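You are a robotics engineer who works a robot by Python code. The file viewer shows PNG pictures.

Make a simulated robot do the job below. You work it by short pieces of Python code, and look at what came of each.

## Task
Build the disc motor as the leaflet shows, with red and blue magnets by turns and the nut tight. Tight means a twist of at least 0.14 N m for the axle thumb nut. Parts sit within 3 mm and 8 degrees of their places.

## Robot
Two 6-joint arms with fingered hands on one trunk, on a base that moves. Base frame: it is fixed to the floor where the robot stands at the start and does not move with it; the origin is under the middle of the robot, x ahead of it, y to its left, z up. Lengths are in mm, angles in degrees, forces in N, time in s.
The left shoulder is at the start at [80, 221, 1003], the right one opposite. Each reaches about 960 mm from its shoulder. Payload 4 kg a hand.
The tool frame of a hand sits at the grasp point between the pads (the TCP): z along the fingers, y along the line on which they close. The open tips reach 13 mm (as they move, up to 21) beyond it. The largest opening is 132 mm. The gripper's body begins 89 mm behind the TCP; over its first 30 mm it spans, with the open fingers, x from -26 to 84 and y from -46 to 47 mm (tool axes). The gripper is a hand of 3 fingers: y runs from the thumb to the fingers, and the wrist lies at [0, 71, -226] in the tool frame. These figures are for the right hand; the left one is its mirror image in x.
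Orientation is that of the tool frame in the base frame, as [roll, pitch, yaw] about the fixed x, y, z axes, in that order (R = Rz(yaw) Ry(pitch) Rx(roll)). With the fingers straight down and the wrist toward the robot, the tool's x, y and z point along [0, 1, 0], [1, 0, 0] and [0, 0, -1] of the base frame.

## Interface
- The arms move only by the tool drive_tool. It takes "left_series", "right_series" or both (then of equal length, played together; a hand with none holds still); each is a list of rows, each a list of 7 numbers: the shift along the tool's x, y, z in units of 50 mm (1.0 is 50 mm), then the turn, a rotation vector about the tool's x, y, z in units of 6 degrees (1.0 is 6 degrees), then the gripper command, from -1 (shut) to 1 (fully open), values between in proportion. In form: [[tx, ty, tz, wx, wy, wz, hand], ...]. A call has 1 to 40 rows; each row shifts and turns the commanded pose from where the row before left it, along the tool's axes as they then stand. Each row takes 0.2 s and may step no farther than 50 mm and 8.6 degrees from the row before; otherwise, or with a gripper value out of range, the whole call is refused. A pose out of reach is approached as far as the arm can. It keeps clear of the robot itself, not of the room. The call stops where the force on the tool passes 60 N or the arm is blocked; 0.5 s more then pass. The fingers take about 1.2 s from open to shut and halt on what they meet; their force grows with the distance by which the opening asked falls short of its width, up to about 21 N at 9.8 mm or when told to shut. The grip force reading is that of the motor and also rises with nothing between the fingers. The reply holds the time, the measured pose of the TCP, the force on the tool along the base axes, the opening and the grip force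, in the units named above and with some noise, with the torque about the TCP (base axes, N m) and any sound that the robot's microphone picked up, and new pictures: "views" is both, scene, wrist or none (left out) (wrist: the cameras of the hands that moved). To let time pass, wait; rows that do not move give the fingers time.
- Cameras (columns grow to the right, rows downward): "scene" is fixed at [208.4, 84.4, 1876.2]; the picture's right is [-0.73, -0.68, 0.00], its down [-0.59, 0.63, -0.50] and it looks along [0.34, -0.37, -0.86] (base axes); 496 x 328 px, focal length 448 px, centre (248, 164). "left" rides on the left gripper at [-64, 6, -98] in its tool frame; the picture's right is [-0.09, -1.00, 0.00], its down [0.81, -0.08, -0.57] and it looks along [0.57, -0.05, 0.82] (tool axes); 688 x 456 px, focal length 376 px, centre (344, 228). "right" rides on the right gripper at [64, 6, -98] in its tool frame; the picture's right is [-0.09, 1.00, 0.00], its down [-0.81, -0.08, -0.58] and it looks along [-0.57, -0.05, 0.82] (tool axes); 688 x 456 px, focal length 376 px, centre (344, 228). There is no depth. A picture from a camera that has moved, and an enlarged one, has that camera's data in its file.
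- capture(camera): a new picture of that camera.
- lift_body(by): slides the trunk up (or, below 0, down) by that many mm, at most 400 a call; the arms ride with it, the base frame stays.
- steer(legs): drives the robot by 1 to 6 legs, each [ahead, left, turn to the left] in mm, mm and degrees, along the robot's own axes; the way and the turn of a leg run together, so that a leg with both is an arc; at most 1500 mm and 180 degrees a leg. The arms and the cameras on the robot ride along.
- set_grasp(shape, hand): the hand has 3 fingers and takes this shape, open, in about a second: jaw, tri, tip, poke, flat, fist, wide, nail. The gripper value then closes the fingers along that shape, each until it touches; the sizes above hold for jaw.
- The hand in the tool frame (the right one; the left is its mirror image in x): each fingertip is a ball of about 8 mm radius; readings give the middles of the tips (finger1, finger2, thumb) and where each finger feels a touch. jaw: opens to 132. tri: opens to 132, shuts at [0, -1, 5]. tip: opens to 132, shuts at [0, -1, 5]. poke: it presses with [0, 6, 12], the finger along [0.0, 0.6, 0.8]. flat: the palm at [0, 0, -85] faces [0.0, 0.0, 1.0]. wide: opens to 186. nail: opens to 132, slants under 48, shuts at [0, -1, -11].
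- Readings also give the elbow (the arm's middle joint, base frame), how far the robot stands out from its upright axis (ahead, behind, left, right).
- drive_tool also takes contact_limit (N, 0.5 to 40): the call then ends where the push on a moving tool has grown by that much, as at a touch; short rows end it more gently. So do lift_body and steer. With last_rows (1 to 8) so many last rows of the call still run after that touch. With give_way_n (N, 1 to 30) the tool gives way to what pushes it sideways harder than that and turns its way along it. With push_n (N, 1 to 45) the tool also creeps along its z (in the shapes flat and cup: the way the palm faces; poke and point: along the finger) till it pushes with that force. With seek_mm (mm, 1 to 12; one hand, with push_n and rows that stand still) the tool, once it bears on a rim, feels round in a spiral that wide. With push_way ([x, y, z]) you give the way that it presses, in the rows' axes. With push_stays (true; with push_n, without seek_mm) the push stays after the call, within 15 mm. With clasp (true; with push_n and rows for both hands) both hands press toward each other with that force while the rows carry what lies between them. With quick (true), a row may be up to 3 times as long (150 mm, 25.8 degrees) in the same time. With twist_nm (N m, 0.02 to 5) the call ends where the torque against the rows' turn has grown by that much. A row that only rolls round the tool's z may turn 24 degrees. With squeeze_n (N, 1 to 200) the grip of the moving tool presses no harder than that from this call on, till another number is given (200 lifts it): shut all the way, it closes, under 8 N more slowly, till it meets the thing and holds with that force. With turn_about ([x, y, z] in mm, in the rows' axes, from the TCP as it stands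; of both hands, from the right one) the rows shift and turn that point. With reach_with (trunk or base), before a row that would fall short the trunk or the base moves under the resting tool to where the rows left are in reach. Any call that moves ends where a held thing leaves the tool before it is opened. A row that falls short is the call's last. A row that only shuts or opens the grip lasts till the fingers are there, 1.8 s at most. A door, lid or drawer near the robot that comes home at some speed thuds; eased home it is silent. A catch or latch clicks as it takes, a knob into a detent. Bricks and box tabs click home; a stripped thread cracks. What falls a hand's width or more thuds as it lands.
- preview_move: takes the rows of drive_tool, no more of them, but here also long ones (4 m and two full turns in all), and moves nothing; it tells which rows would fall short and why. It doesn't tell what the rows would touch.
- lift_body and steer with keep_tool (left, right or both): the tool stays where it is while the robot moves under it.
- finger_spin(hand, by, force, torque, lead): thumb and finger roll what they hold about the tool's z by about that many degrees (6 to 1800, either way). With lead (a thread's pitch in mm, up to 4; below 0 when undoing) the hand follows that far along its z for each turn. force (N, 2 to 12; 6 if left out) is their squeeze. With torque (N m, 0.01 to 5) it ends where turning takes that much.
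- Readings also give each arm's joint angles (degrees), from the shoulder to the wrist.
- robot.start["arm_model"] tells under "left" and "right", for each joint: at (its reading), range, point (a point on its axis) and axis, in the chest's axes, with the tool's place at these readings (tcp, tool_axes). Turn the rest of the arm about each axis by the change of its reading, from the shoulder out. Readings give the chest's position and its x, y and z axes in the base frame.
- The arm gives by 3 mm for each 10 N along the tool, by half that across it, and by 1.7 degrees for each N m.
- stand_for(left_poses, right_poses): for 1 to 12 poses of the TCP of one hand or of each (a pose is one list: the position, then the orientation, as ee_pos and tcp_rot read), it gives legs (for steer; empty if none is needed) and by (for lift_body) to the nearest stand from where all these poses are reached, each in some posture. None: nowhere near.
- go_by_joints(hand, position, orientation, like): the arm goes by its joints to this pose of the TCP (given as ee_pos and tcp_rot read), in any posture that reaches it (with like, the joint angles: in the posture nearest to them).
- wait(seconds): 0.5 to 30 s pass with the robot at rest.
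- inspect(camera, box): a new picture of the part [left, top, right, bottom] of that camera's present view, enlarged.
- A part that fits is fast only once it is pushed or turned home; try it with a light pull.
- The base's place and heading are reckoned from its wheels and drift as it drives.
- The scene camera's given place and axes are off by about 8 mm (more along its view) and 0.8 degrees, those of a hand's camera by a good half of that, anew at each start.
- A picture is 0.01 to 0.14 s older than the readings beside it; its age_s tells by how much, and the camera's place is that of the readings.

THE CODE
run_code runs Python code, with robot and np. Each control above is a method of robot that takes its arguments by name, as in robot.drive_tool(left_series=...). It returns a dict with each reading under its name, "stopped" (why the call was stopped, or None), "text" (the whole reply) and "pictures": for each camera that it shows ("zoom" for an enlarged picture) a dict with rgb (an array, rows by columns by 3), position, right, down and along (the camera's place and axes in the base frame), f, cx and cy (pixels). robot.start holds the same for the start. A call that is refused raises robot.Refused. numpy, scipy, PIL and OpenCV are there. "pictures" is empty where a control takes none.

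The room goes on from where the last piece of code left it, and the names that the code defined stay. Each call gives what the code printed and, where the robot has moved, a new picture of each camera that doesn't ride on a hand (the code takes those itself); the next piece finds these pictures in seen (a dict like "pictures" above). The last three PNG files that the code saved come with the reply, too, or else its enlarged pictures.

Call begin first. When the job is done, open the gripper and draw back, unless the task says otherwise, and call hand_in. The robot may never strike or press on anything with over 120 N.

Request:
begin()

```text
The code runs in /workdir/runs/start0.
clock: 0.0
left_ee_pos: [689.1, 442.8, 473.0]
left_tcp_rot: [152.9, -9.4, 92.3]
left_ft_force: [-1.0, -0.5, 0.5]
left_moment: [-0.01, 0.06, -0.02]
left_grip_width: 132.0
left_finger_force: 0.1
left_shape: jaw
left_fingertips: [[-11.5, 73.6, 5.1], [11.7, 74.1, 4.7], [1.0, -75.1, 4.4]]
left_joint angles: [17.8, 36.3, 0.0, 56.9, -12.6, -102.9, -16.2]
left_elbow: [319.3, 300.0, 723.3]
right_ee_pos: [255.8, -224.6, 1060.6]
right_tcp_rot: [-179.8, -0.1, 90.0]
right_ft_force: [0.6, -0.1, -0.9]
right_moment: [0.02, 0.01, 0.01]
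right_grip_width: 131.9
right_finger_force: 0.0
right_shape: jaw
right_fingertips: [[11.6, 74.5, 5.2], [-12.2, 73.7, 5.3], [0.3, -75.1, 3.9]]
right_joint angles: [1.0, 79.2, 0.0, 130.0, 0.7, 110.9, -0.6]
right_elbow: [457.5, -227.8, 972.4]
trunk travel left (down, up): [-256.0, 584.0]
robot x, y, heading: [2.4, 0.6, -0.2]
stands out: [769.0, 290.0, 465.0, 293.0]
chest position: [3.8, -0.4, 1002.4]
chest axes: [[1.0, 0.0, -0.0032], [0.0, 1.0, -0.0005], [0.0032, 0.0005, 1.0]]
at 0 s; pictures: scene
```

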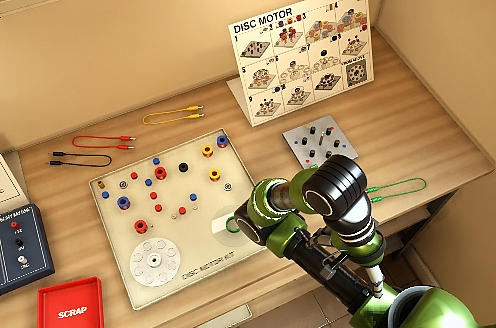

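```python
print(robot.start.keys())
print(robot.start['text'] if 'text' in robot.start else '')
import json
print(robot.start['arm_model'])
from PIL import Image
r=robot.inspect(camera='scene',box=[225,0,385,130])
print(r.keys()); p=r['pictures']; print({k:(v['rgb'].shape,{a:b for a,b in v.items() if a!='rgb'}) for k,v in p.items()})
r=robot.inspect(camera='scene',box=[85,120,270,315])
r=robot.inspect(camera='scene',box=[270,105,370,185])
```

```text
dict_keys(['stopped', 'text', 'clock', 'left_ee_pos', 'left_tcp_rot', 'left_ft_force', 'left_moment', 'left_grip_width', 'left_finger_force', 'left_shape', 'left_fingertips', 'left_joint angles', 'left_elbow', 'right_ee_pos', 'right_tcp_rot', 'right_ft_force', 'right_moment', 'right_grip_width', 'right_finger_force', 'right_shape', 'right_fingertips', 'right_joint angles', 'right_elbow', 'trunk travel left (down, up)', 'robot x, y, heading', 'stands out', 'chest position', 'chest axes', 'pictures', 'arm_model'])
clock: 0.0
left_ee_pos: [689.1, 442.8, 473.0]
left_tcp_rot: [152.9, -9.4, 92.3]
left_ft_force: [-1.0, -0.5, 0.5]
left_moment: [-0.01, 0.06, -0.02]
left_grip_width: 132.0
left_finger_force: 0.1
left_shape: jaw
left_fingertips: [[-11.5, 73.6, 5.1], [11.7, 74.1, 4.7], [1.0, -75.1, 4.4]]
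left_joint angles: [17.8, 36.3, 0.0, 56.9, -12.6, -102.9, -16.2]
left_elbow: [319.3, 300.0, 723.3]
right_ee_pos: [255.8, -224.6, 1060.6]
right_tcp_rot: [-179.8, -0.1, 90.0]
right_ft_force: [0.6, -0.1, -0.9]
right_moment: [0.02, 0.01, 0.01]
right_grip_width: 131.9
right_finger_force: 0.0
right_shape: jaw
right_fingertips: [[11.6, 74.5, 5.2], [-12.2, 73.7, 5.3], [0.3, -75.1, 3.9]]
right_joint angles: [1.0, 79.2, 0.0, 130.0, 0.7, 110.9, -0.6]
right_elbow: [457.5, -227.8, 972.4]
trunk travel left (down, up): [-256.0, 584.0]
robot x, y, heading: [2.4, 0.6, -0.2]
stands out: [769.0, 290.0, 465.0, 293.0]
chest position: [3.8, -0.4, 1002.4]
chest axes: [[1.0, 0.0, -0.0032], [0.0, 1.0, -0.0005], [0.0032, 0.0005, 1.0]]
{'left': {'at': [17.77, 36.32, 0.0, 56.88, -12.62, -102.87, -16.19], 'range': [[-107.0, 107.0], [-66.0, 124.0], [0.0, 0.0], [2.0, 147.0], [-164.0, 164.0], [-115.0, 115.0], [-172.0, 172.0]], 'point': [[76.4, 220.3, 104.1], [76.8, 220.4, 0.5], [140.5, 240.7, -89.9], [318.3, 297.6, -278.3], [424.5, 331.6, -309.8], [645.6, 402.5, -296.0], [629.9, 413.1, -363.5]], 'axis': [[-0.0032, -0.0005, 1.0], [0.3052, -0.9523, 0.0005], [0.0, 0.0, 0.0], [0.3052, -0.9523, 0.0005], [-0.9506, -0.3047, -0.059], [0.3101, -0.9254, -0.2176], [0.2231, -0.1517, 0.9629]], 'slides': [False, False, False, False, False, False, False], 'tcp': [685.4, 442.5, -525.7], 'tool_axes': [[-0.0402, 0.9855, 0.1646], [0.8895, -0.0397, 0.4552], [0.4551, 0.1647, -0.8751]]}, 'right': {'at': [1.05, 79.17, 0.0, 130.02, 0.72, 110.94, -0.55], 'range': [[-107.0, 107.0], [-66.0, 124.0], [0.0, 0.0], [2.0, 147.0], [-164.0, 164.0], [-115.0, 115.0], [-172.0, 172.0]], 'point': [[76.4, -221.3, 103.9], [76.8, -221.3, 0.3], [187.3, -223.3, -20.5], [452.2, -228.1, -31.7], [431.7, -227.8, 82.3], [317.6, -225.8, 285.0], [272.9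, -225.8, 231.1]], 'axis': [[0.0032, 0.0005, -1.0], [-0.0183, -0.9998, -0.0005], [0.0, 0.0, 0.0], [-0.0183, -0.9998, -0.0005], [-0.4903, 0.0085, 0.8715], [-0.0073, -1.0, 0.0057], [-0.6387, 0.0003, -0.7695]], 'slides': [False, False, False, False, False, False, False], 'tcp': [248.1, -225.7, 59.0], 'tool_axes': [[-0.0001, 1.0, 0.0005], [1.0, 0.0001, 0.0054], [0.0054, 0.0005, -1.0]]}}
dict_keys(['stopped', 'text', '2.52 times; it has an f, cx and cy of its own', 'pictures'])
{'zoom': ((328, 496, 3), {'position': array([ 208.4,   84.4, 1876.2]), 'right': array([-0.7324, -0.6808,  0.    ]), 'down': array([-0.5888,  0.6335, -0.502 ]), 'along': array([ 0.3418, -0.3677, -0.8648]), 'f': 1129.0, 'cx': 104.2, 'cy': 413.8, 'age_s': 0.099})}
at 0 s; pictures: 002_zoom.png, 003_zoom.png, 004_zoom.png
```

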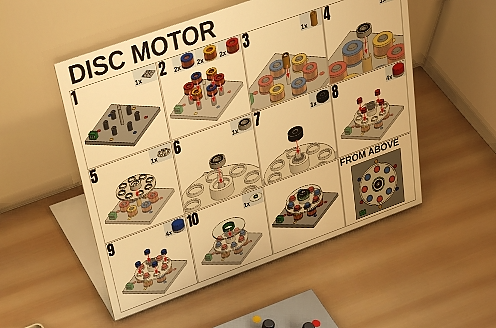

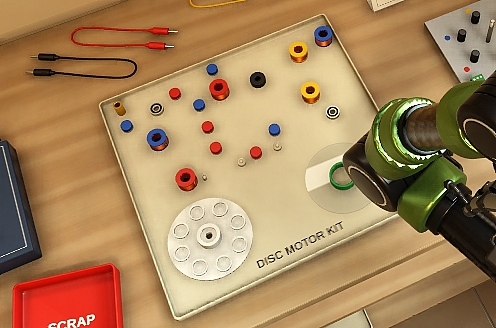

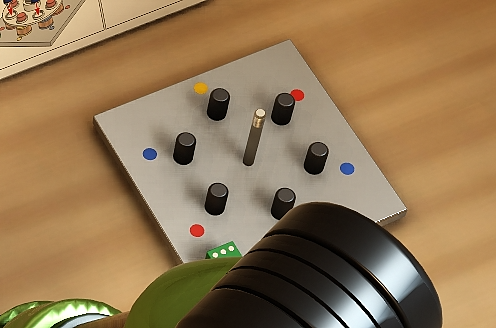

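```python
def save(pic,name,scale=1):
    im=Image.fromarray(pic['rgb'] if isinstance(pic,dict) else pic)
    if scale!=1: im=im.resize((int(im.width*scale),int(im.height*scale)),Image.LANCZOS)
    im.save(name)
def zoom(cam,box):
    return robot.inspect(camera=cam,box=[int(b) for b in box])['pictures']['zoom']
def cap(cam):
    return robot.capture(camera=cam)['pictures'][cam]
a=[zoom('scene',b)['rgb'] for b in ([230,20,305,70],[298,0,373,50],[238,52,313,102],[303,30,378,80],[245,80,320,130],[303,55,378,105])]
print([x.shape for x in a])
Image.fromarray(np.vstack([np.hstack([x[:328,:490] for x in a[i:i+2]]) for i in (0,2,4)])).save('leaf.png')
save(cap('left'),'l.png');save(cap('right'),'r.png')
```

```text
[(328, 496, 3), (328, 496, 3), (328, 496, 3), (328, 496, 3), (328, 496, 3), (328, 496, 3)]
at 0 s; pictures: leaf.png, l.png, r.png
```

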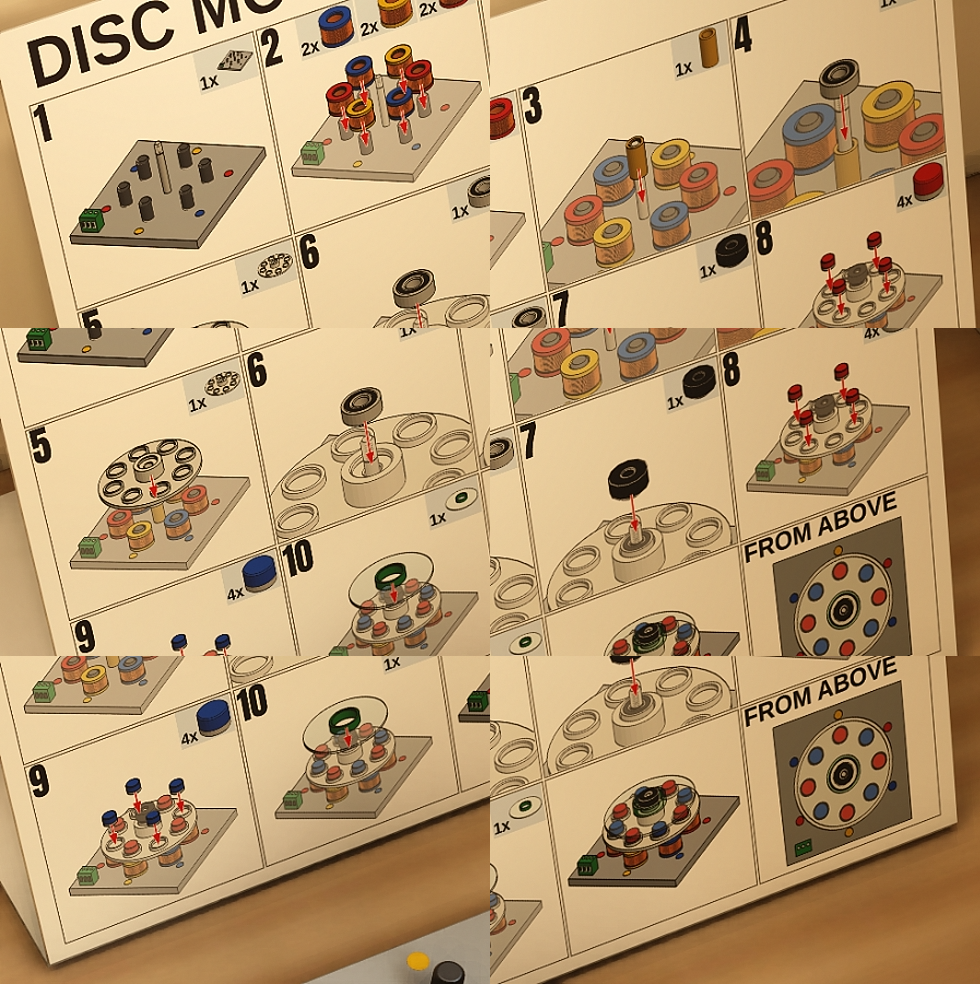

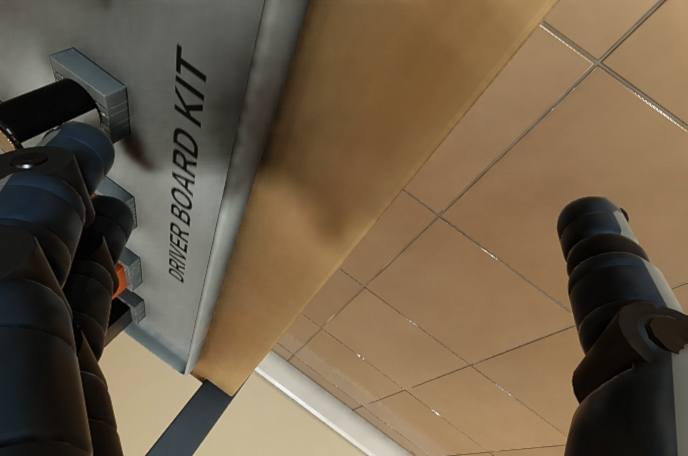

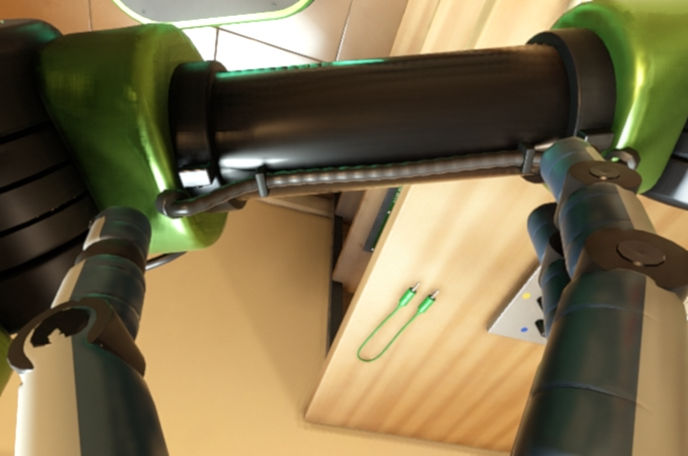

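```python
import time
from scipy.spatial.transform import Rotation as Rot
import cv2
np.set_printoptions(precision=2,suppress=True,linewidth=150)
def ray(p,u,v):
    d=np.array(p['along'])+np.array(p['right'])*(u-p['cx'])/p['f']+np.array(p['down'])*(v-p['cy'])/p['f']
    return np.array(p['position'],float),d/np.linalg.norm(d)
def onz(p,u,v,z):
    o,d=ray(p,u,v); return o+d*(z-o[2])/d[2]
def proj(p,X):
    X=np.asarray(X,float)-np.array(p['position'])
    w=X@np.array(p['along'])
    return np.stack([p['cx']+p['f']*(X@np.array(p['right']))/w,p['cy']+p['f']*(X@np.array(p['down']))/w],-1)
def tri(rs):
    A=np.zeros((3,3));b=np.zeros(3)
    for o,d in rs:
        M=np.eye(3)-np.outer(d,d);A+=M;b+=M@o
    X=np.linalg.solve(A,b)
    return X,[float(np.linalg.norm(np.cross(X-o,d))) for o,d in rs]
S0=cap('scene');R0=cap('right');L0=cap('left')
print(tri([ray(S0,366,190),ray(R0,418,284)]),tri([ray(S0,372,200),ray(R0,437,292)]))
print(tri([ray(S0,358,156),ray(R0,489,331)]))
save(S0,'s.png',2.5)
```

```text
(array([ 344.  , -563.84,  742.41]), [9.598477825261112, 9.598477825261108]) (array([ 326.16, -488.69,  841.1 ]), [13.946056507631035, 13.946056507630953])
(array([ 422.16, -594.62,  812.85]), [0.35307711934765357, 0.3530771193477397])
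at 0 s; pictures: s.png
```

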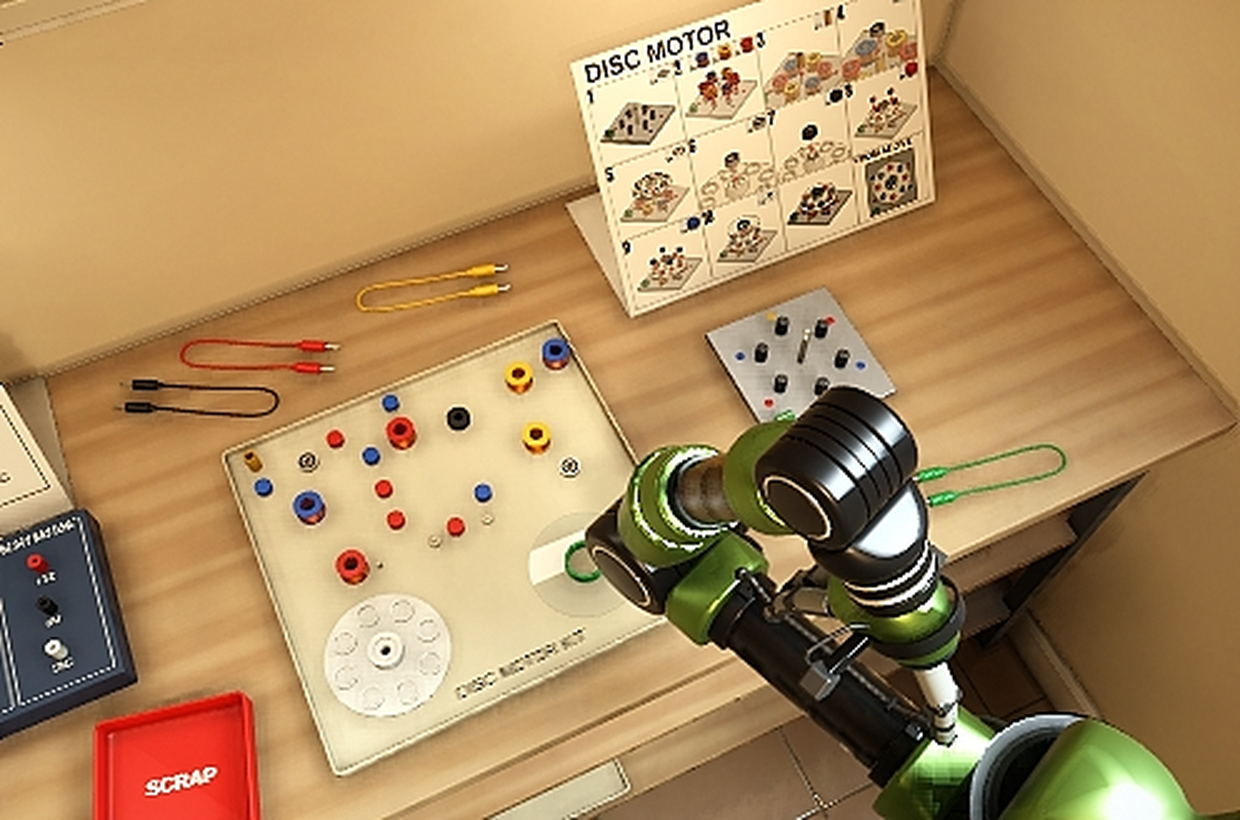

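```python
print(tri([ray(S0,494,170),ray(R0,305,420)]))
print(tri([ray(S0,426.5,184),ray(R0,362,359)]))
Z=805
for n,(u,v) in dict(tableFR=(494,170),front1=(290,285),front2=(215,316),trayFL=(135,309),trayBL=(89,181),trayBR=(223,128),plateL=(283,133),plateB=(329,115),plateR=(358,156),axle=(320,145),leafL=(253,126),leafR=(374,80),back=(100,107),back2=(230,77),rotor=(155,261),cover=(234,226),scrap=(70,300)).items():
    print(n,onz(S0,u,v,Z))
save(zoom('scene',[120,240,496,328]),'a.png',2)
save(zoom('scene',[270,115,370,185]),'b.png',2)
```

```text
(array([ 126.35, -817.78,  805.39]), [2.5292814085852378, 2.529281408585256])
(array([ 239.08, -655.38,  802.51]), [2.451006533999952, 2.451006534000025])
tableFR [ 123.95 -817.09  805.  ]
front1 [ 330.3  -194.29  805.  ]
front2 [411.   -21.46 805.  ]
trayFL [558.66  94.28 805.  ]
trayBL [910.91 -38.9  805.  ]
trayBR [ 767.23 -410.17  805.  ]
plateL [ 628.23 -515.5   805.  ]
plateB [ 570.44 -656.73  805.  ]
plateR [ 424.05 -599.47  805.  ]
axle [ 524.57 -555.83  805.  ]
leafL [ 708.21 -474.67  805.  ]
leafR [ 550.52 -858.54  805.  ]
back [1089.88 -214.19  805.  ]
back2 [ 886.6  -562.72  805.  ]
rotor [611.5  -13.41 805.  ]
cover [ 533.01 -212.11  805.  ]
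scrap [686.62 185.09 805.  ]
at 0 s; pictures: a.png, b.png
```

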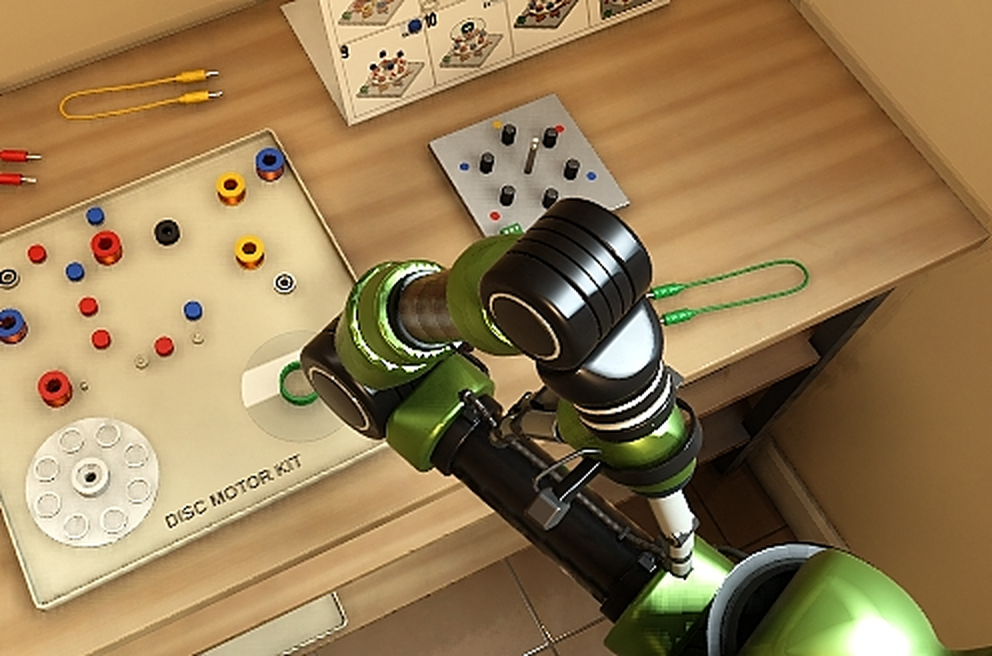

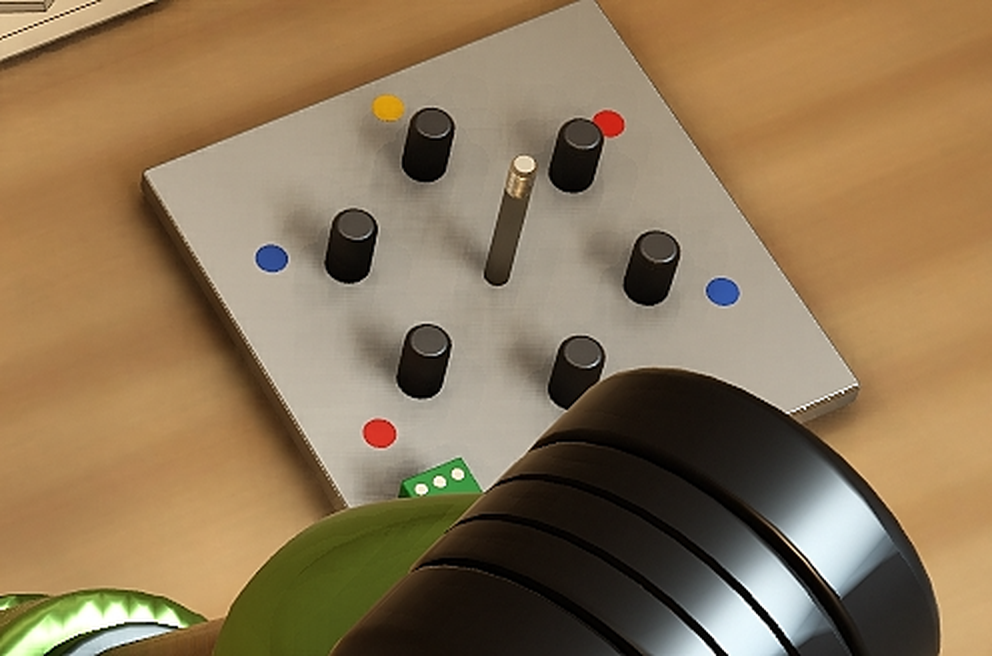

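```python
AM=robot.start['arm_model']
def Rm(rpy): return Rot.from_euler('xyz',rpy,degrees=True).as_matrix()
def rpy(R): return Rot.from_matrix(R).as_euler('xyz',degrees=True)
def fk(h,q,pts=False):
    m=AM[h];R=np.eye(3);t=np.zeros(3);P=[]
    for i in range(7):
        p=np.array(m['point'][i]);a=np.array(m['axis'][i])
        P.append(R@p+t)
        if i==2: continue
        Ri=Rot.from_rotvec(a/np.linalg.norm(a)*np.radians(q[i]-m['at'][i])).as_matrix()
        t=t+R@(p-Ri@p);R=R@Ri
    X=R@np.array(m['tcp'])+t;T=R@np.array(m['tool_axes']).T
    return (X,T,np.array(P)) if pts else (X,T)
ST=dict(robot.start)
GR={'left':1.0,'right':1.0}
def upd(r):
    for k,v in r.items():
        if k not in('pictures',): ST[k]=v
    return r
def pose(h): return np.array(ST[h+'_ee_pos'],float),Rm(ST[h+'_tcp_rot'])
def rows_between(p0,R0,p1,R1,g,step=40,astep=7,n=None):
    rv=Rot.from_matrix(R0.T@R1).as_rotvec()
    if n is None: n=int(max(1,np.ceil(np.linalg.norm(p1-p0)/step),np.ceil(np.degrees(np.linalg.norm(rv))/astep)))
    rows=[];R=R0.copy();dR=Rot.from_rotvec(rv/n).as_matrix()
    for i in range(n):
        rows.append([float(x) for x in (list(R.T@(p1-p0)/n/50)+list(np.degrees(rv/n)/6)+[g])]);R=R@dR
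    return rows
def rep(h,r=None):
    r=r or ST
    print(h,'pos',np.array(ST[h+'_ee_pos']),'rot',np.array(ST[h+'_tcp_rot']),'F',np.array(ST[h+'_ft_force']),'M',np.array(ST[h+'_moment']),'w',ST[h+'_grip_width'],'gf',ST[h+'_finger_force'],'stop',r.get('stopped'),'t',ST['clock'])
def drive(h,rows,**kw):
    kw.setdefault('views','none')
    r=upd(robot.drive_tool(**{h+'_series':rows},**kw)); GR[h]=rows[-1][6]
    return r
def move(h,p=None,R=None,d=None,g=None,step=40,astep=7,verbose=True,**kw):
    p0,R0=pose(h)
    p1=p0+np.array(d,float) if d is not None else (p0 if p is None else np.array(p,float))
    R1=R0 if R is None else R
    rows=rows_between(p0,R0,p1,R1,GR[h] if g is None else g,step,astep)
    for i in range(0,len(rows),40):
        r=drive(h,rows[i:i+40],**kw)
        if r['stopped']: break
    if verbose or r['stopped']: rep(h,r)
    return r
def prev(h,p1,R1=None):
    p0,R0=pose(h)
    return robot.preview_move(**{h+'_series':rows_between(p0,R0,np.array(p1,float),R0 if R1 is None else R1,GR[h])})['text']
print(fk('left',AM['left']['at']))
for z in (300,350,400,450): print(z,onz(L0,232,393,z),onz(L0,555,0,z),onz(L0,193,375,z))
nT=np.array([np.cos(np.radians(-21)),np.sin(np.radians(-21)),0])
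print(prev('left',pose('left')[0]-60*nT))
print(prev('left',pose('left')[0]-200*nT))
```

```text
(array([ 685.4,  442.5, -525.7]), array([[-0.04,  0.89,  0.46],
       [ 0.99, -0.04,  0.16],
       [ 0.16,  0.46, -0.88]]))
300 [1060.81 1404.38  300.  ] [656.32 411.23 300.  ] [1214.28 1460.14  300.  ]
350 [ 979.15 1196.3   350.  ] [655.6  401.86 350.  ] [1101.92 1240.9   350.  ]
400 [897.5  988.22 400.  ] [654.87 392.49 400.  ] [ 989.56 1021.67  400.  ]
450 [815.84 780.14 450.  ] [654.15 383.12 450.  ] [877.2  802.43 450.  ]
every row is in reach
left fingertips at the last pose, as now bent (base frame): [[700.0, 450.0, 501.0], [700.0, 474.0, 505.0], [567.0, 468.0, 436.0]]
every row is in reach
left fingertips at the last pose, as now bent (base frame): [[570.0, 500.0, 500.0], [569.0, 524.0, 504.0], [436.0, 518.0, 436.0]]
at 0 s; pictures: scene
```

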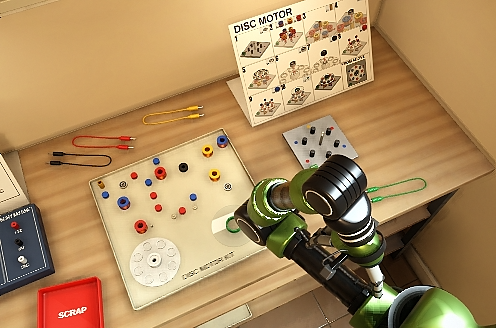

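```python
r=move('left',d=-60*nT,contact_limit=6,step=15)
print(ST['left_joint angles'],ST['chest position'])
L1=cap('left');save(L1,'l.png')
```

```text
left pos [633.2 464.5 473.3] rot [152.9  -9.3  92.3] F [-0.1  0.5  0.1] M [ 0.03  0.01 -0.03] w 132.0 gf 0.1 stop None t 3.5
[21.7, 27.7, 0.0, 71.5, -13.6, -107.8, -21.5] [3.6, -0.4, 1002.4]
at 4 s; pictures: scene, l.png
```

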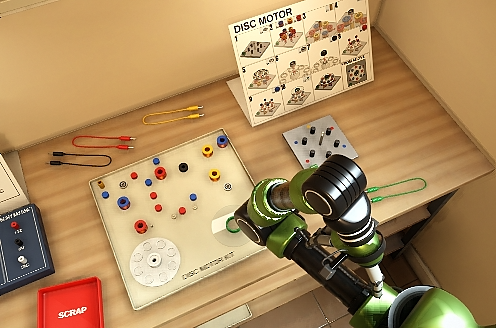

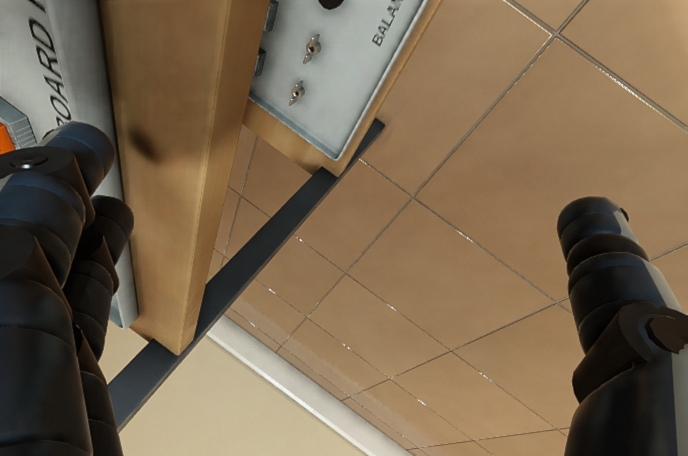

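```python
print(tri([ray(L0,232,393),ray(L1,180,354)]))
r=move('left',d=-70*nT,contact_limit=6,step=15)
print(ST['left_joint angles'],ST['chest position'])
L2=cap('left')
if not r['stopped']:
    r=move('left',d=-70*nT,contact_limit=6,step=15)
    print(ST['left_joint angles'],ST['chest position'],ST['left_elbow'])
L3=cap('left');save(L3,'l.png')
```

```text
(array([792.92, 721.72, 464.71]), [0.6520706362818933, 0.6520706362819099])
left pos [566.3 488.6 473. ] rot [152.9  -9.3  92.3] F [-0.8  0.8  0.4] M [ 0.02  0.   -0.01] w 132.0 gf 0.0 stop None t 6.8
[27.2, 19.3, 0.0, 84.3, -14.7, -110.8, -28.2] [3.3, -0.4, 1002.4]
left pos [500.3 514.8 474. ] rot [152.9  -9.3  92.3] F [0.3 0.4 0.1] M [0.02 0.   0.01] w 132.0 gf 0.1 stop None t 10.1
[33.7, 12.7, 0.0, 93.8, -15.7, -111.9, -35.6] [2.1, 1.1, 1003.0] [179.0, 284.8, 646.0]
at 10 s; pictures: scene, l.png
```

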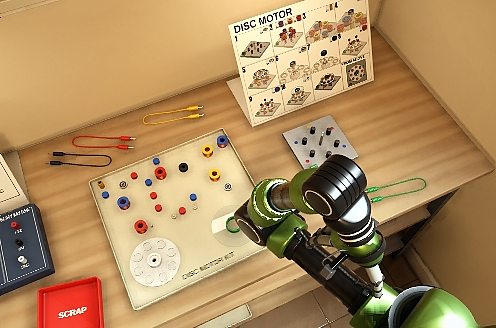

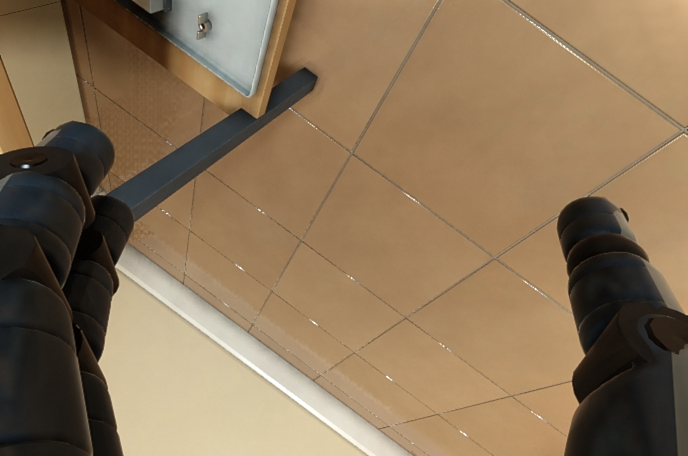

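```python
Z=803
zz=zoom('scene',[100,228,250,328]);save(zz,'a.png',2)
z2=zoom('scene',[346,150,496,250]);save(z2,'b.png',2)
for u,v in[(494,170),(376,223)]: print(onz(S0,u,v,Z),onz(S0,u,v,Z)@nT)
X,T,P=fk('left',ST['left_joint angles'],True);print(P+ST['chest position'],(P+ST['chest position'])@nT)
print(tri([ray(L1,333,176),ray(L3,259,118)]),tri([ray(L1,384,125),ray(L3,317,78)]))
```

```text
[ 123.79 -818.78  803.  ] 408.9914703750495
[ 271.43 -467.67  803.  ] 421.0000996328752
[[  78.5   221.4  1107.1 ]
 [  78.88  221.52 1003.5 ]
 [  99.81  235.21  893.88]
 [ 179.43  287.93  646.44]
 [ 275.75  352.14  641.41]
 [ 461.05  475.86  708.2 ]
 [ 445.4   486.45  640.68]] [ -6.06  -5.74   8.88  64.33 131.24 259.9  241.49]
(array([805.02, 723.58, 144.96]), [2.618596887652396, 2.618596887652442]) (array([791.54, 710.02,  -7.94]), [0.5209721752279721, 0.5209721752277613])
at 10 s; pictures: a.png, b.png
```

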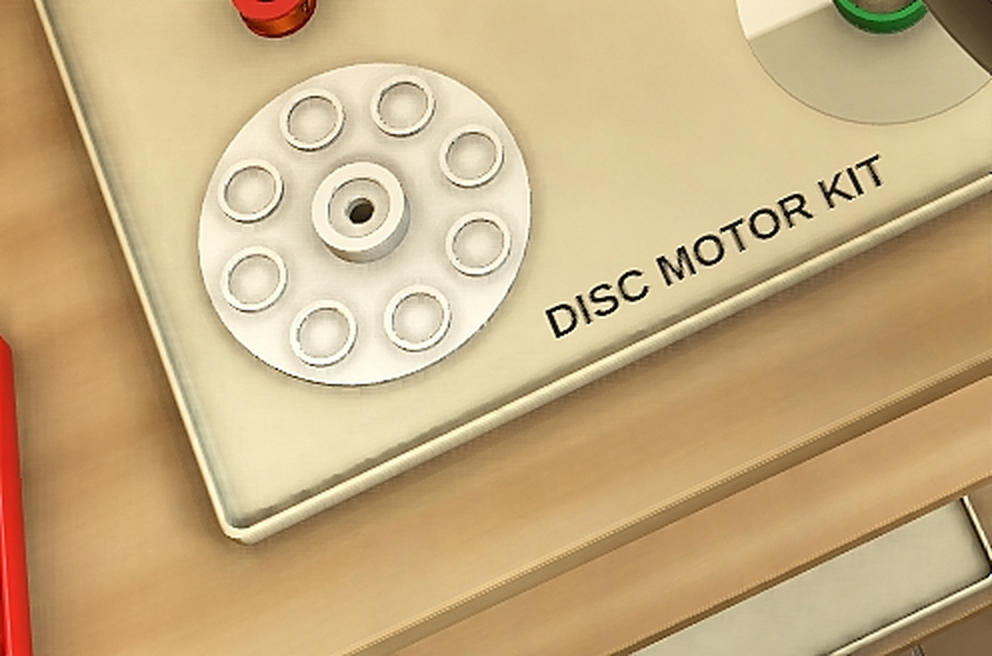

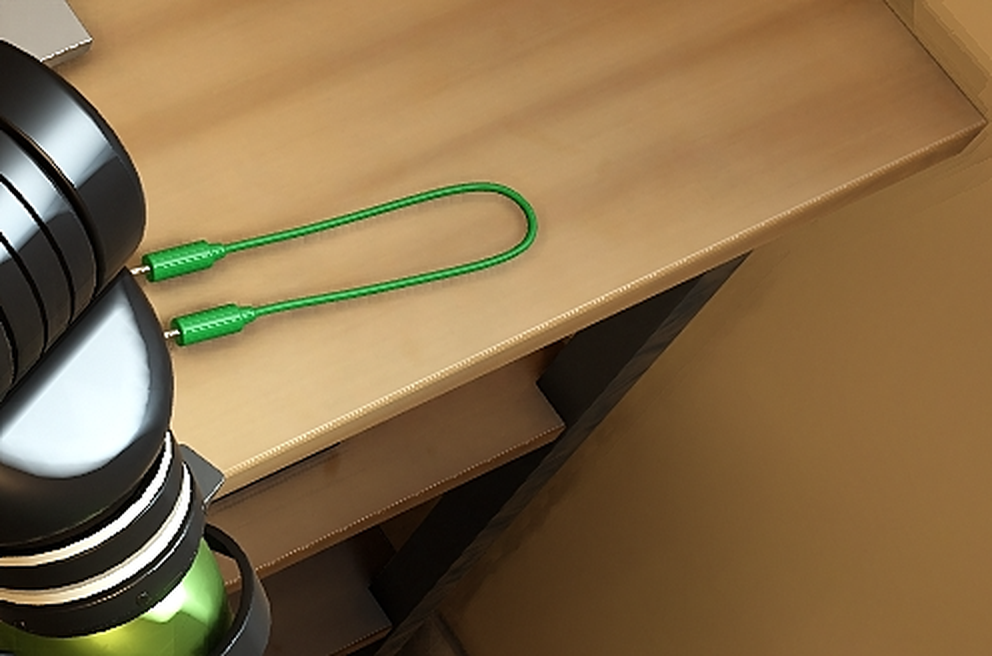

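```python
E=np.array([onz(zz,352/2,655/2,Z),onz(zz,990/2,355/2,Z),onz(z2,228/2,478/2,Z),onz(z2,986/2,122/2,Z)]);print(E)
dE=E[0]-E[3];ang=np.degrees(np.arctan2(-dE[0],dE[1]));print(ang)
nT=np.array([np.cos(np.radians(ang)),np.sin(np.radians(ang)),0]);lT=np.array([-nT[1],nT[0],0]);print(E@nT,E@lT)
from scipy.optimize import least_squares
def Rdown(yaw): return Rm([180,0,yaw])
def ik(h,p,R,chest,head=0,q0=None,tries=6):
    Rc=Rm([0,0,head]);pl=Rc.T@(np.array(p,float)-chest);Rl=Rc.T@R
    m=AM[h];idx=[0,1,3,4,5,6];lo=np.array([m['range'][i][0] for i in idx]);hi=np.array([m['range'][i][1] for i in idx])
    def f(x):
        q=np.zeros(7);q[idx]=x;X,T=fk(h,q)
        return np.r_[X-pl,200*Rot.from_matrix(T@Rl.T).as_rotvec()]
    out=[]
    seeds=[np.array(q0)[idx]] if q0 is not None else [[0,45,60,a,b,c] for a,b,c in[(0,-70,0),(40,-70,100),(-40,-70,-100),(120,70,0),(-120,70,0),(120,70,100),(-120,70,-100),(0,100,0),(120,70,-100),(-120,70,100)]]
    for s in seeds:
        s=least_squares(f,np.clip(s,lo+1,hi-1),bounds=(lo,hi),max_nfev=40)
        if s.cost<1:
            q=np.zeros(7);q[idx]=s.x
            if not any(np.abs(q-o).max()<3 for o in out): out.append(q)
    return out
for n,X in dict(axle=[524,-555,0],rotor=[611,-13,0],spacer=onz(S0,101,185,815),bluecoil=onz(S0,222,141,820),cover=[533,-212,0]).items(): print(n,np.array(X)@nT,np.array(X)@lT)
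print('robot',np.array([2,0,0])@nT)
```

```text
[[ 496.6    93.33  803.  ]
 [ 404.88 -135.12  803.  ]
 [ 264.94 -474.15  803.  ]
 [ 123.67 -824.92  803.  ]]
-22.10367081136316
[424.98 425.96 423.88 424.98] [ 273.33   27.15 -339.61 -717.75]
axle 694.3257819148625 -317.03739301274027
rotor 570.9859519532034 217.86473480601225
spacer 826.7051623761038 279.4328840194595
bluecoil 815.7800853960628 -67.69528293757223
cover 573.5990399634278 4.140211713666042
robot 1.8530090502606718
at 10 s; pictures: none, as the robot has not moved
```

```python
def TW(d,l,z=0): return nT*d+lT*l+np.array([0,0,z])
pts=dict(axle=TW(694,-317,850),rotor=TW(571,218,820),spacer=TW(827,279,820),coil=TW(816,-68,820),cover=TW(574,4,820))
def study(d,l,head,cz,yaws,h='right'):
    ch=TW(d,l,cz)
    for yaw in yaws:
        print('yaw',yaw)
        for n,X in pts.items():
            so=ik(h,X,Rdown(yaw),ch,head)
            print('  ',n,[ (np.round(q[[0,1,3,4,5,6]]).astype(int).tolist(),int(fk(h,q,True)[2][3][2]+cz)) for q in so])
t=time.time()
study(100,150,-22,1250,[-22+180,-22+225,-22+270,-22+315,-22])
print(time.time()-t)
```

```text
yaw 158
   axle [([19, 31, 87, -38, -100, -122], 948), ([19, 31, 87, 142, 100, 58], 948)]
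   rotor []
   spacer []
   coil [([-6, 47, 53, -41, -102, -92], 1021), ([-6, 47, 53, 139, 102, 88], 1021)]
   cover []
yaw 203
   axle [([23, 25, 96, -14, -84, -161], 928)]
   rotor [([-45, 20, 99, -44, -112, -110], 911), ([-45, 20, 99, 136, 112, 70], 911)]
   spacer []
   coil [([-5, 37, 72, -30, -82, -133], 972), ([-5, 37, 72, 150, 82, 47], 972)]
   cover [([-20, 4, 121, -37, -103, -131], 879), ([-20, 4, 121, 143, 103, 49], 879)]
yaw 248
   axle [([29, 26, 96, 18, -85, 155], 929), ([29, 26, 96, -162, 85, -25], 929)]
   rotor [([-42, 13, 109, -25, -90, -146], 894), ([-42, 13, 109, 155, 90, 34], 894)]
   spacer [([-31, 56, 35, -23, -58, -142], 1075), ([-31, 56, 35, 157, 58, 38], 1075)]
   coil []
   cover [([-13, -1, 126, -8, -87, -170], 875)]
yaw 293
   axle [([33, 32, 85, 40, -103, 117], 952), ([33, 32, 85, -140, 103, -63], 952)]
   rotor [([-35, 11, 112, 7, -84, 171], 890)]
   spacer [([-26, 54, 39, 14, -56, 157], 1063)]
   coil [([5, 37, 72, 30, -81, 133], 972), ([5, 37, 72, -150, 81, -47], 972)]
   cover [([-4, 1, 124, 25, -93, 148], 876), ([-4, 1, 124, -155, 93, -32], 876)]
yaw -22
   axle []
   rotor [([-29, 16, 106, 35, -98, 131], 899), ([-29, 16, 106, -145, 98, -49], 899)]
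   spacer []
   coil [([6, 47, 54, 41, -102, 92], 1021), ([6, 47, 54, -139, 102, -88], 1021)]
   cover [([-1, 8, 116, 45, -115, 114], 884), ([-1, 8, 116, -135, 115, -66], 884)]
13.81408405303955
at 10 s; pictures: none, as the robot has not moved
```

```python
r=upd(robot.lift_body(by=290,contact_limit=10));print(r['text'])
save(cap('left'),'l.png');save(cap('right'),'r.png')
```

```text
clock: 28.8
left_ee_pos: [500.9, 513.9, 763.5]
left_tcp_rot: [153.0, -9.3, 92.3]
left_ft_force: [0.0, 0.1, 0.1]
left_moment: [-0.01, -0.01, 0.0]
left_grip_width: 132.0
left_finger_force: 0.0
left_shape: jaw
left_fingertips: [[-11.5, 73.6, 5.1], [11.7, 74.1, 4.7], [1.0, -75.1, 4.4]]
left_joint angles: [33.7, 12.5, 0.0, 94.0, -15.8, -112.1, -35.6]
left_elbow: [178.5, 287.6, 934.3]
right_ee_pos: [255.6, -224.1, 1349.7]
right_tcp_rot: [-179.8, 0.0, 90.0]
right_ft_force: [0.2, -0.3, 0.0]
right_moment: [0.01, -0.02, -0.02]
right_grip_width: 131.9
right_finger_force: 0.0
right_shape: jaw
right_fingertips: [[11.6, 74.5, 5.2], [-12.2, 73.7, 5.3], [0.3, -75.1, 3.9]]
right_joint angles: [1.0, 79.2, 0.0, 129.9, 0.7, 110.9, -0.5]
right_elbow: [453.5, -226.7, 1261.4]
trunk travel left (down, up): [-546.0, 294.0]
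robot x, y, heading: [2.4, 0.6, -0.2]
stands out: [581.0, 290.0, 542.0, 293.0]
chest position: [3.7, 1.4, 1293.0]
chest axes: [[1.0, 0.0, -0.0026], [0.0, 1.0, -0.0006], [0.0026, 0.0006, 1.0]]
at 29 s; pictures: scene, l.png, r.png
```

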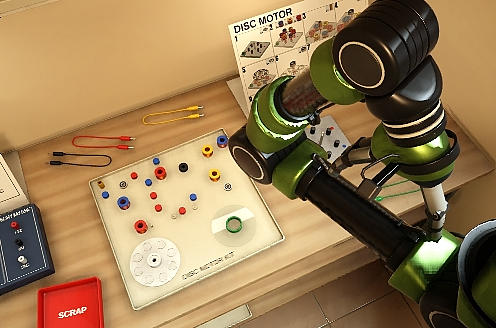

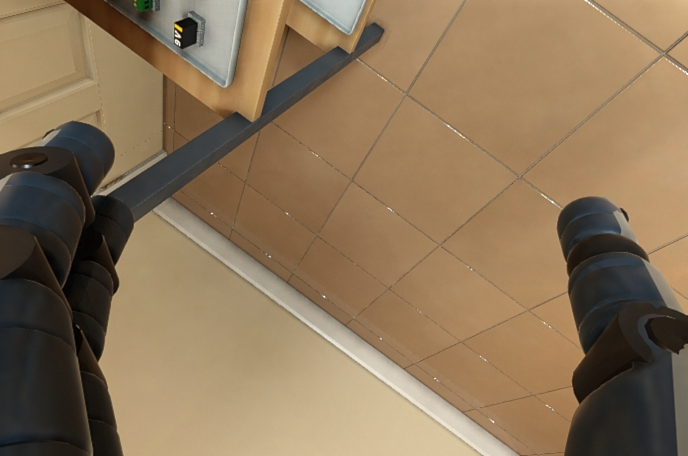

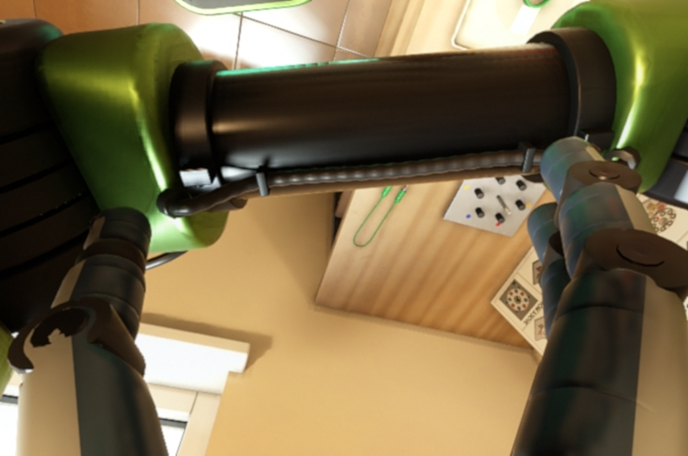

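```python
def chest():
    return np.array(ST['chest position'],float),np.array(ST['chest axes'],float).T
def fkw(h,q):
    c,C=chest();X,T,P=fk(h,q,True);return c+C@X,C@T,c+P@C.T
def jrows(h,qs,show=True):
    q0=np.array(ST[h+'_joint angles'],float);rows=[]
    for q1 in qs:
        q1=np.array(q1,float);n=int(max(2,np.ceil(np.abs(q1-q0).max()/3.0)))
        prevp=fkw(h,q0)
        for i in range(1,n+1):
            cur=fkw(h,q0+(q1-q0)*i/n)
            rows+=rows_between(prevp[0],prevp[1],cur[0],cur[1],GR[h],45,8)
            prevp=cur
            if show and (i%4==0 or i==n):
                tips=np.array([cur[0]+cur[1]@np.array(t) for t in([0,84,10],[0,-84,10])])
                print(np.round(cur[0]),'tips depth',np.round(tips@nT),'z',np.round(tips[:,2]),'elbow',np.round(cur[2][3]),'wrist',np.round(cur[2][5]))
        q0=q1
    return rows
rowsL=jrows('left',[[55,12.5,0,100,-15,-105,-35],[55,20,0,125,-15,-100,-35]]);print(len(rowsL))
print(robot.preview_move(left_series=rowsL)['text'])
```

```text
[455. 602. 791.] tips depth [261. 135.] z [828. 739.] elbow [165. 304. 935.] wrist [ 405.  539. 1014.]
[391. 680. 819.] tips depth [164.  53.] z [862. 761.] elbow [149. 319. 935.] wrist [ 338.  589. 1031.]
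[415. 715. 945.] tips depth [171.  66.] z [1002.  877.] elbow [160. 335. 943.] wrist [ 330.  578. 1118.]
[ 421.  723. 1075.] tips depth [170.  73.] z [1141. 1004.] elbow [172. 352. 952.] wrist [ 311.  551. 1195.]
[ 419.  721. 1107.] tips depth [168.  73.] z [1174. 1036.] elbow [175. 356. 954.] wrist [ 305.  542. 1212.]
17
every row is in reach
left fingertips at the last pose, as now bent (base frame): [[468.0, 698.0, 1159.0], [455.0, 714.0, 1172.0], [384.0, 741.0, 1043.0]]
at 29 s; pictures: scene
```

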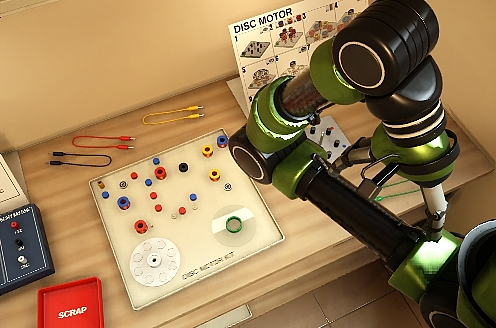

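```python
Lc=cap('left');Rc_=cap('right')
for uv in[(170,200),(300,290),(500,440)]:
    X=onz(Lc,*uv,0);print(X,X@nT,X@lT)
lat=onz(Lc,300,290,0)@lT
if lat>1150:
    r=drive('left',rowsL);rep('left',r);print(ST['left_joint angles'],ST['chest position'])
    save(cap('left'),'l.png')
```

```text
[1745.2  1608.66    0.  ] 1011.6257186049916 2147.119945404133
[1044.03 1832.3     0.  ] 277.8344932845101 2090.4834402467536
[   8.23 2252.13    0.  ] -839.8086624035146 2089.702614669512
left pos [ 419.4  719.8 1105.4] rot [104.  -31.7 129.4] F [-0.3  0.3 -0.3] M [0.01 0.01 0.01] w 132.0 gf 0.1 stop None t 33.5
[55.1, 19.8, 0.0, 125.4, -14.8, -99.9, -34.9] [3.3, 1.9, 1293.0]
at 33 s; pictures: scene, l.png
```

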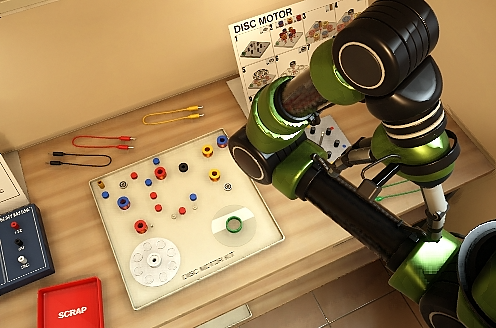

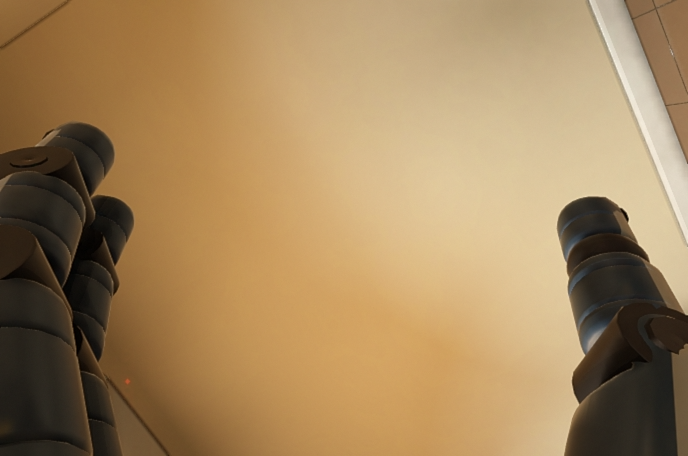

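```python
def study2(d,l,head,cz,offs,h='right'):
    ch=TW(d,l,cz);sh=ch+Rm([0,0,head])@np.array([77,-221,0])
    for off in offs:
        print('off',off)
        for n,X in pts.items():
          for dz in (0,120):
            az=np.degrees(np.arctan2(X[1]-sh[1],X[0]-sh[0]))
            so=ik(h,X+[0,0,dz],Rdown(az+off),ch,head,q0=[-(az-head),30,0,90,-30,-90,-130])
            print('  ',n,dz,int(az+off),[ (np.round(q[[0,1,3,4,5,6]]).astype(int).tolist(),int(fk(h,q,True)[2][3][2]+cz)) for q in so])
study2(110,120,-10,1293,[210,230])
```

```text
off 210
   axle 0 160 [([32, 20, 97, -37, -97, -124], 954)]
   axle 120 160 [([32, 29, 105, -39, -111, -135], 984)]
   rotor 0 229 [([-38, 9, 107, -37, -97, -123], 929)]
   rotor 120 229 [([-38, 18, 117, -40, -112, -135], 949)]
   spacer 0 218 [([-24, 53, 34, -38, -72, -108], 1099)]
   spacer 120 218 [([-24, 54, 53, -36, -88, -120], 1102)]
   coil 0 189 [([5, 29, 78, -36, -89, -119], 983)]
   coil 120 189 [([5, 35, 88, -37, -102, -129], 1008)]
   cover 0 201 [([-13, -5, 124, -38, -100, -122], 916)]
   cover 120 201 []
off 230
   axle 0 180 [([34, 17, 101, -27, -88, -141], 946)]
   axle 120 180 [([34, 27, 109, -28, -104, -149], 975)]
   rotor 0 249 [([-36, 6, 111, -28, -87, -140], 924)]
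   rotor 120 249 [([-36, 16, 121, -29, -105, -149], 942)]
   spacer 0 238 [([-23, 47, 46, -29, -65, -130], 1064)]
   spacer 120 238 [([-23, 49, 61, -27, -81, -139], 1078)]
   coil 0 209 [([6, 25, 83, -28, -79, -137], 971)]
   coil 120 209 [([6, 32, 93, -27, -94, -145], 996)]
   cover 0 221 [([-10, -9, 127, -29, -89, -139], 916)]
   cover 120 221 [([-10, 3, 138, -31, -110, -150], 921)]
at 33 s; pictures: none, as the robot has not moved
```

```python
tg=TW(105,120);print(tg)
r=upd(robot.steer(legs=[[float(tg[0]-2),float(tg[1]),0],[0,0,-10]]));print(r['text'])
```

```text
[142.44  71.67   0.  ]
clock: 36.4
left_ee_pos: [682.9, 705.0, 1104.5]
left_tcp_rot: [104.0, -31.9, 119.2]
left_ft_force: [0.1, -0.5, 0.1]
left_moment: [-0.05, 0.02, 0.01]
left_grip_width: 132.0
left_finger_force: 0.0
left_shape: jaw
left_fingertips: [[-11.5, 73.6, 5.1], [11.7, 74.1, 4.7], [1.0, -75.1, 4.4]]
left_joint angles: [55.1, 19.8, 0.0, 125.3, -14.8, -99.9, -34.9]
left_elbow: [375.6, 386.4, 950.7]
right_ee_pos: [353.1, -193.5, 1350.8]
right_tcp_rot: [-179.9, 0.1, 79.6]
right_ft_force: [0.4, 1.5, -0.4]
right_moment: [-0.01, -0.01, -0.01]
right_grip_width: 131.9
right_finger_force: 0.1
right_shape: jaw
right_fingertips: [[11.6, 74.5, 5.2], [-12.2, 73.7, 5.3], [0.3, -75.1, 3.9]]
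right_joint angles: [1.0, 79.2, 0.0, 129.8, 0.7, 111.0, -0.5]
right_elbow: [549.8, -235.3, 1259.0]
trunk travel left (down, up): [-545.0, 295.0]
robot x, y, heading: [143.7, 71.6, -10.2]
stands out: [528.0, 290.0, 754.0, 292.0]
chest position: [145.4, 72.5, 1292.7]
chest axes: [[0.9838, -0.1791, -0.0023], [0.1791, 0.9838, -0.001], [0.0024, 0.0006, 1.0]]
at 36 s; pictures: scene
```

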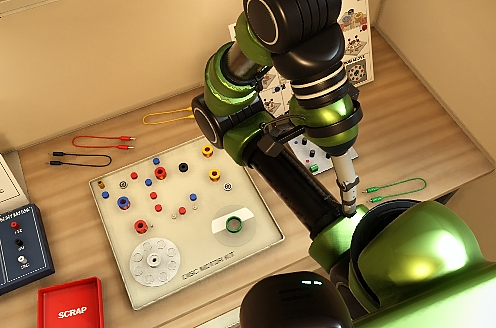

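```python
q=[-10,40,0,100,-30,-100,-140]
X,T,P=fkw('right',q);print(X,rpy(T),P[3],P[5])
try:
    r=upd(robot.go_by_joints(hand='right',position=X.tolist(),orientation=rpy(T).tolist(),like=q));print(r['text'])
except robot.Refused as e: print('refused',e)
save(cap('right'),'r.png',1.5)
```

```text
[ 788.78 -213.31 1055.06] [-173.74   10.18 -142.18] [ 451.58 -160.59 1030.44] [ 700.36 -161.77 1268.18]
refused it found no way there; nothing moved
at 36 s; pictures: scene, r.png
```

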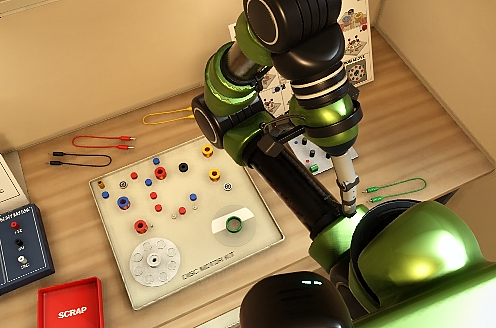

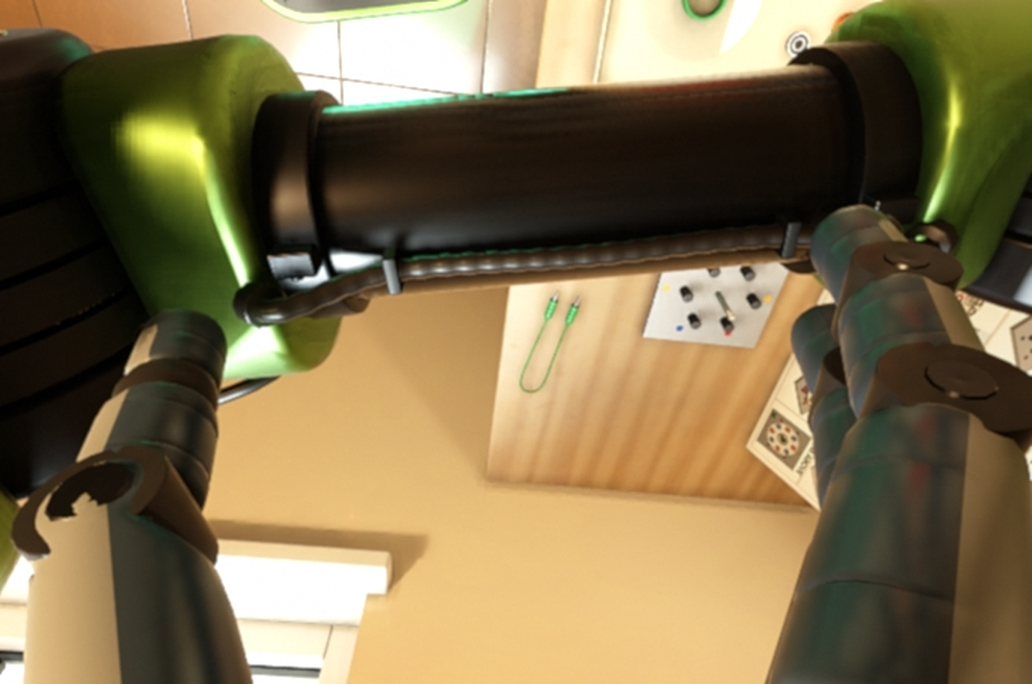

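```python
def goq(h,q,verbose=True):
    X,T,P=fkw(h,q)
    try:
        r=upd(robot.go_by_joints(hand=h,position=X.tolist(),orientation=rpy(T).tolist(),like=[float(x) for x in q]))
        if verbose: print('ok',np.array(ST[h+'_ee_pos']),ST[h+'_joint angles'],r['stopped'],ST['clock'])
        return r['stopped'] is None
    except robot.Refused as e:
        print('refused',q,e);return False
stages=[[-5,70,0,120,0,60,-20],[-10,55,0,115,-10,-25,-70],[-10,45,0,110,-25,-70,-115],[-10,40,0,100,-30,-100,-140]]
for q in stages:
    X,T,P=fkw('right',q);print(np.round(X),round(X@nT),np.round(P[3]))
for q in stages:
    if not goq('right',q): break
save(cap('right'),'r.png',1.5)
```

```text
[ 293. -138. 1538.] 323 [ 545. -193. 1201.]
[ 721.  -89. 1634.] 701 [ 510. -161. 1109.]
[ 879. -180. 1286.] 882 [ 473. -161. 1055.]
[ 789. -213. 1055.] 811 [ 452. -161. 1030.]
ok [ 349.7 -196.3 1353. ] [1.1, 79.1, 0.0, 129.3, 1.1, 110.5, 0.1] stopped (right hand): the arm was blocked (arm near the robot's body); the commanded pose is now the measured one 37.3
at 37 s; pictures: scene, r.png
```

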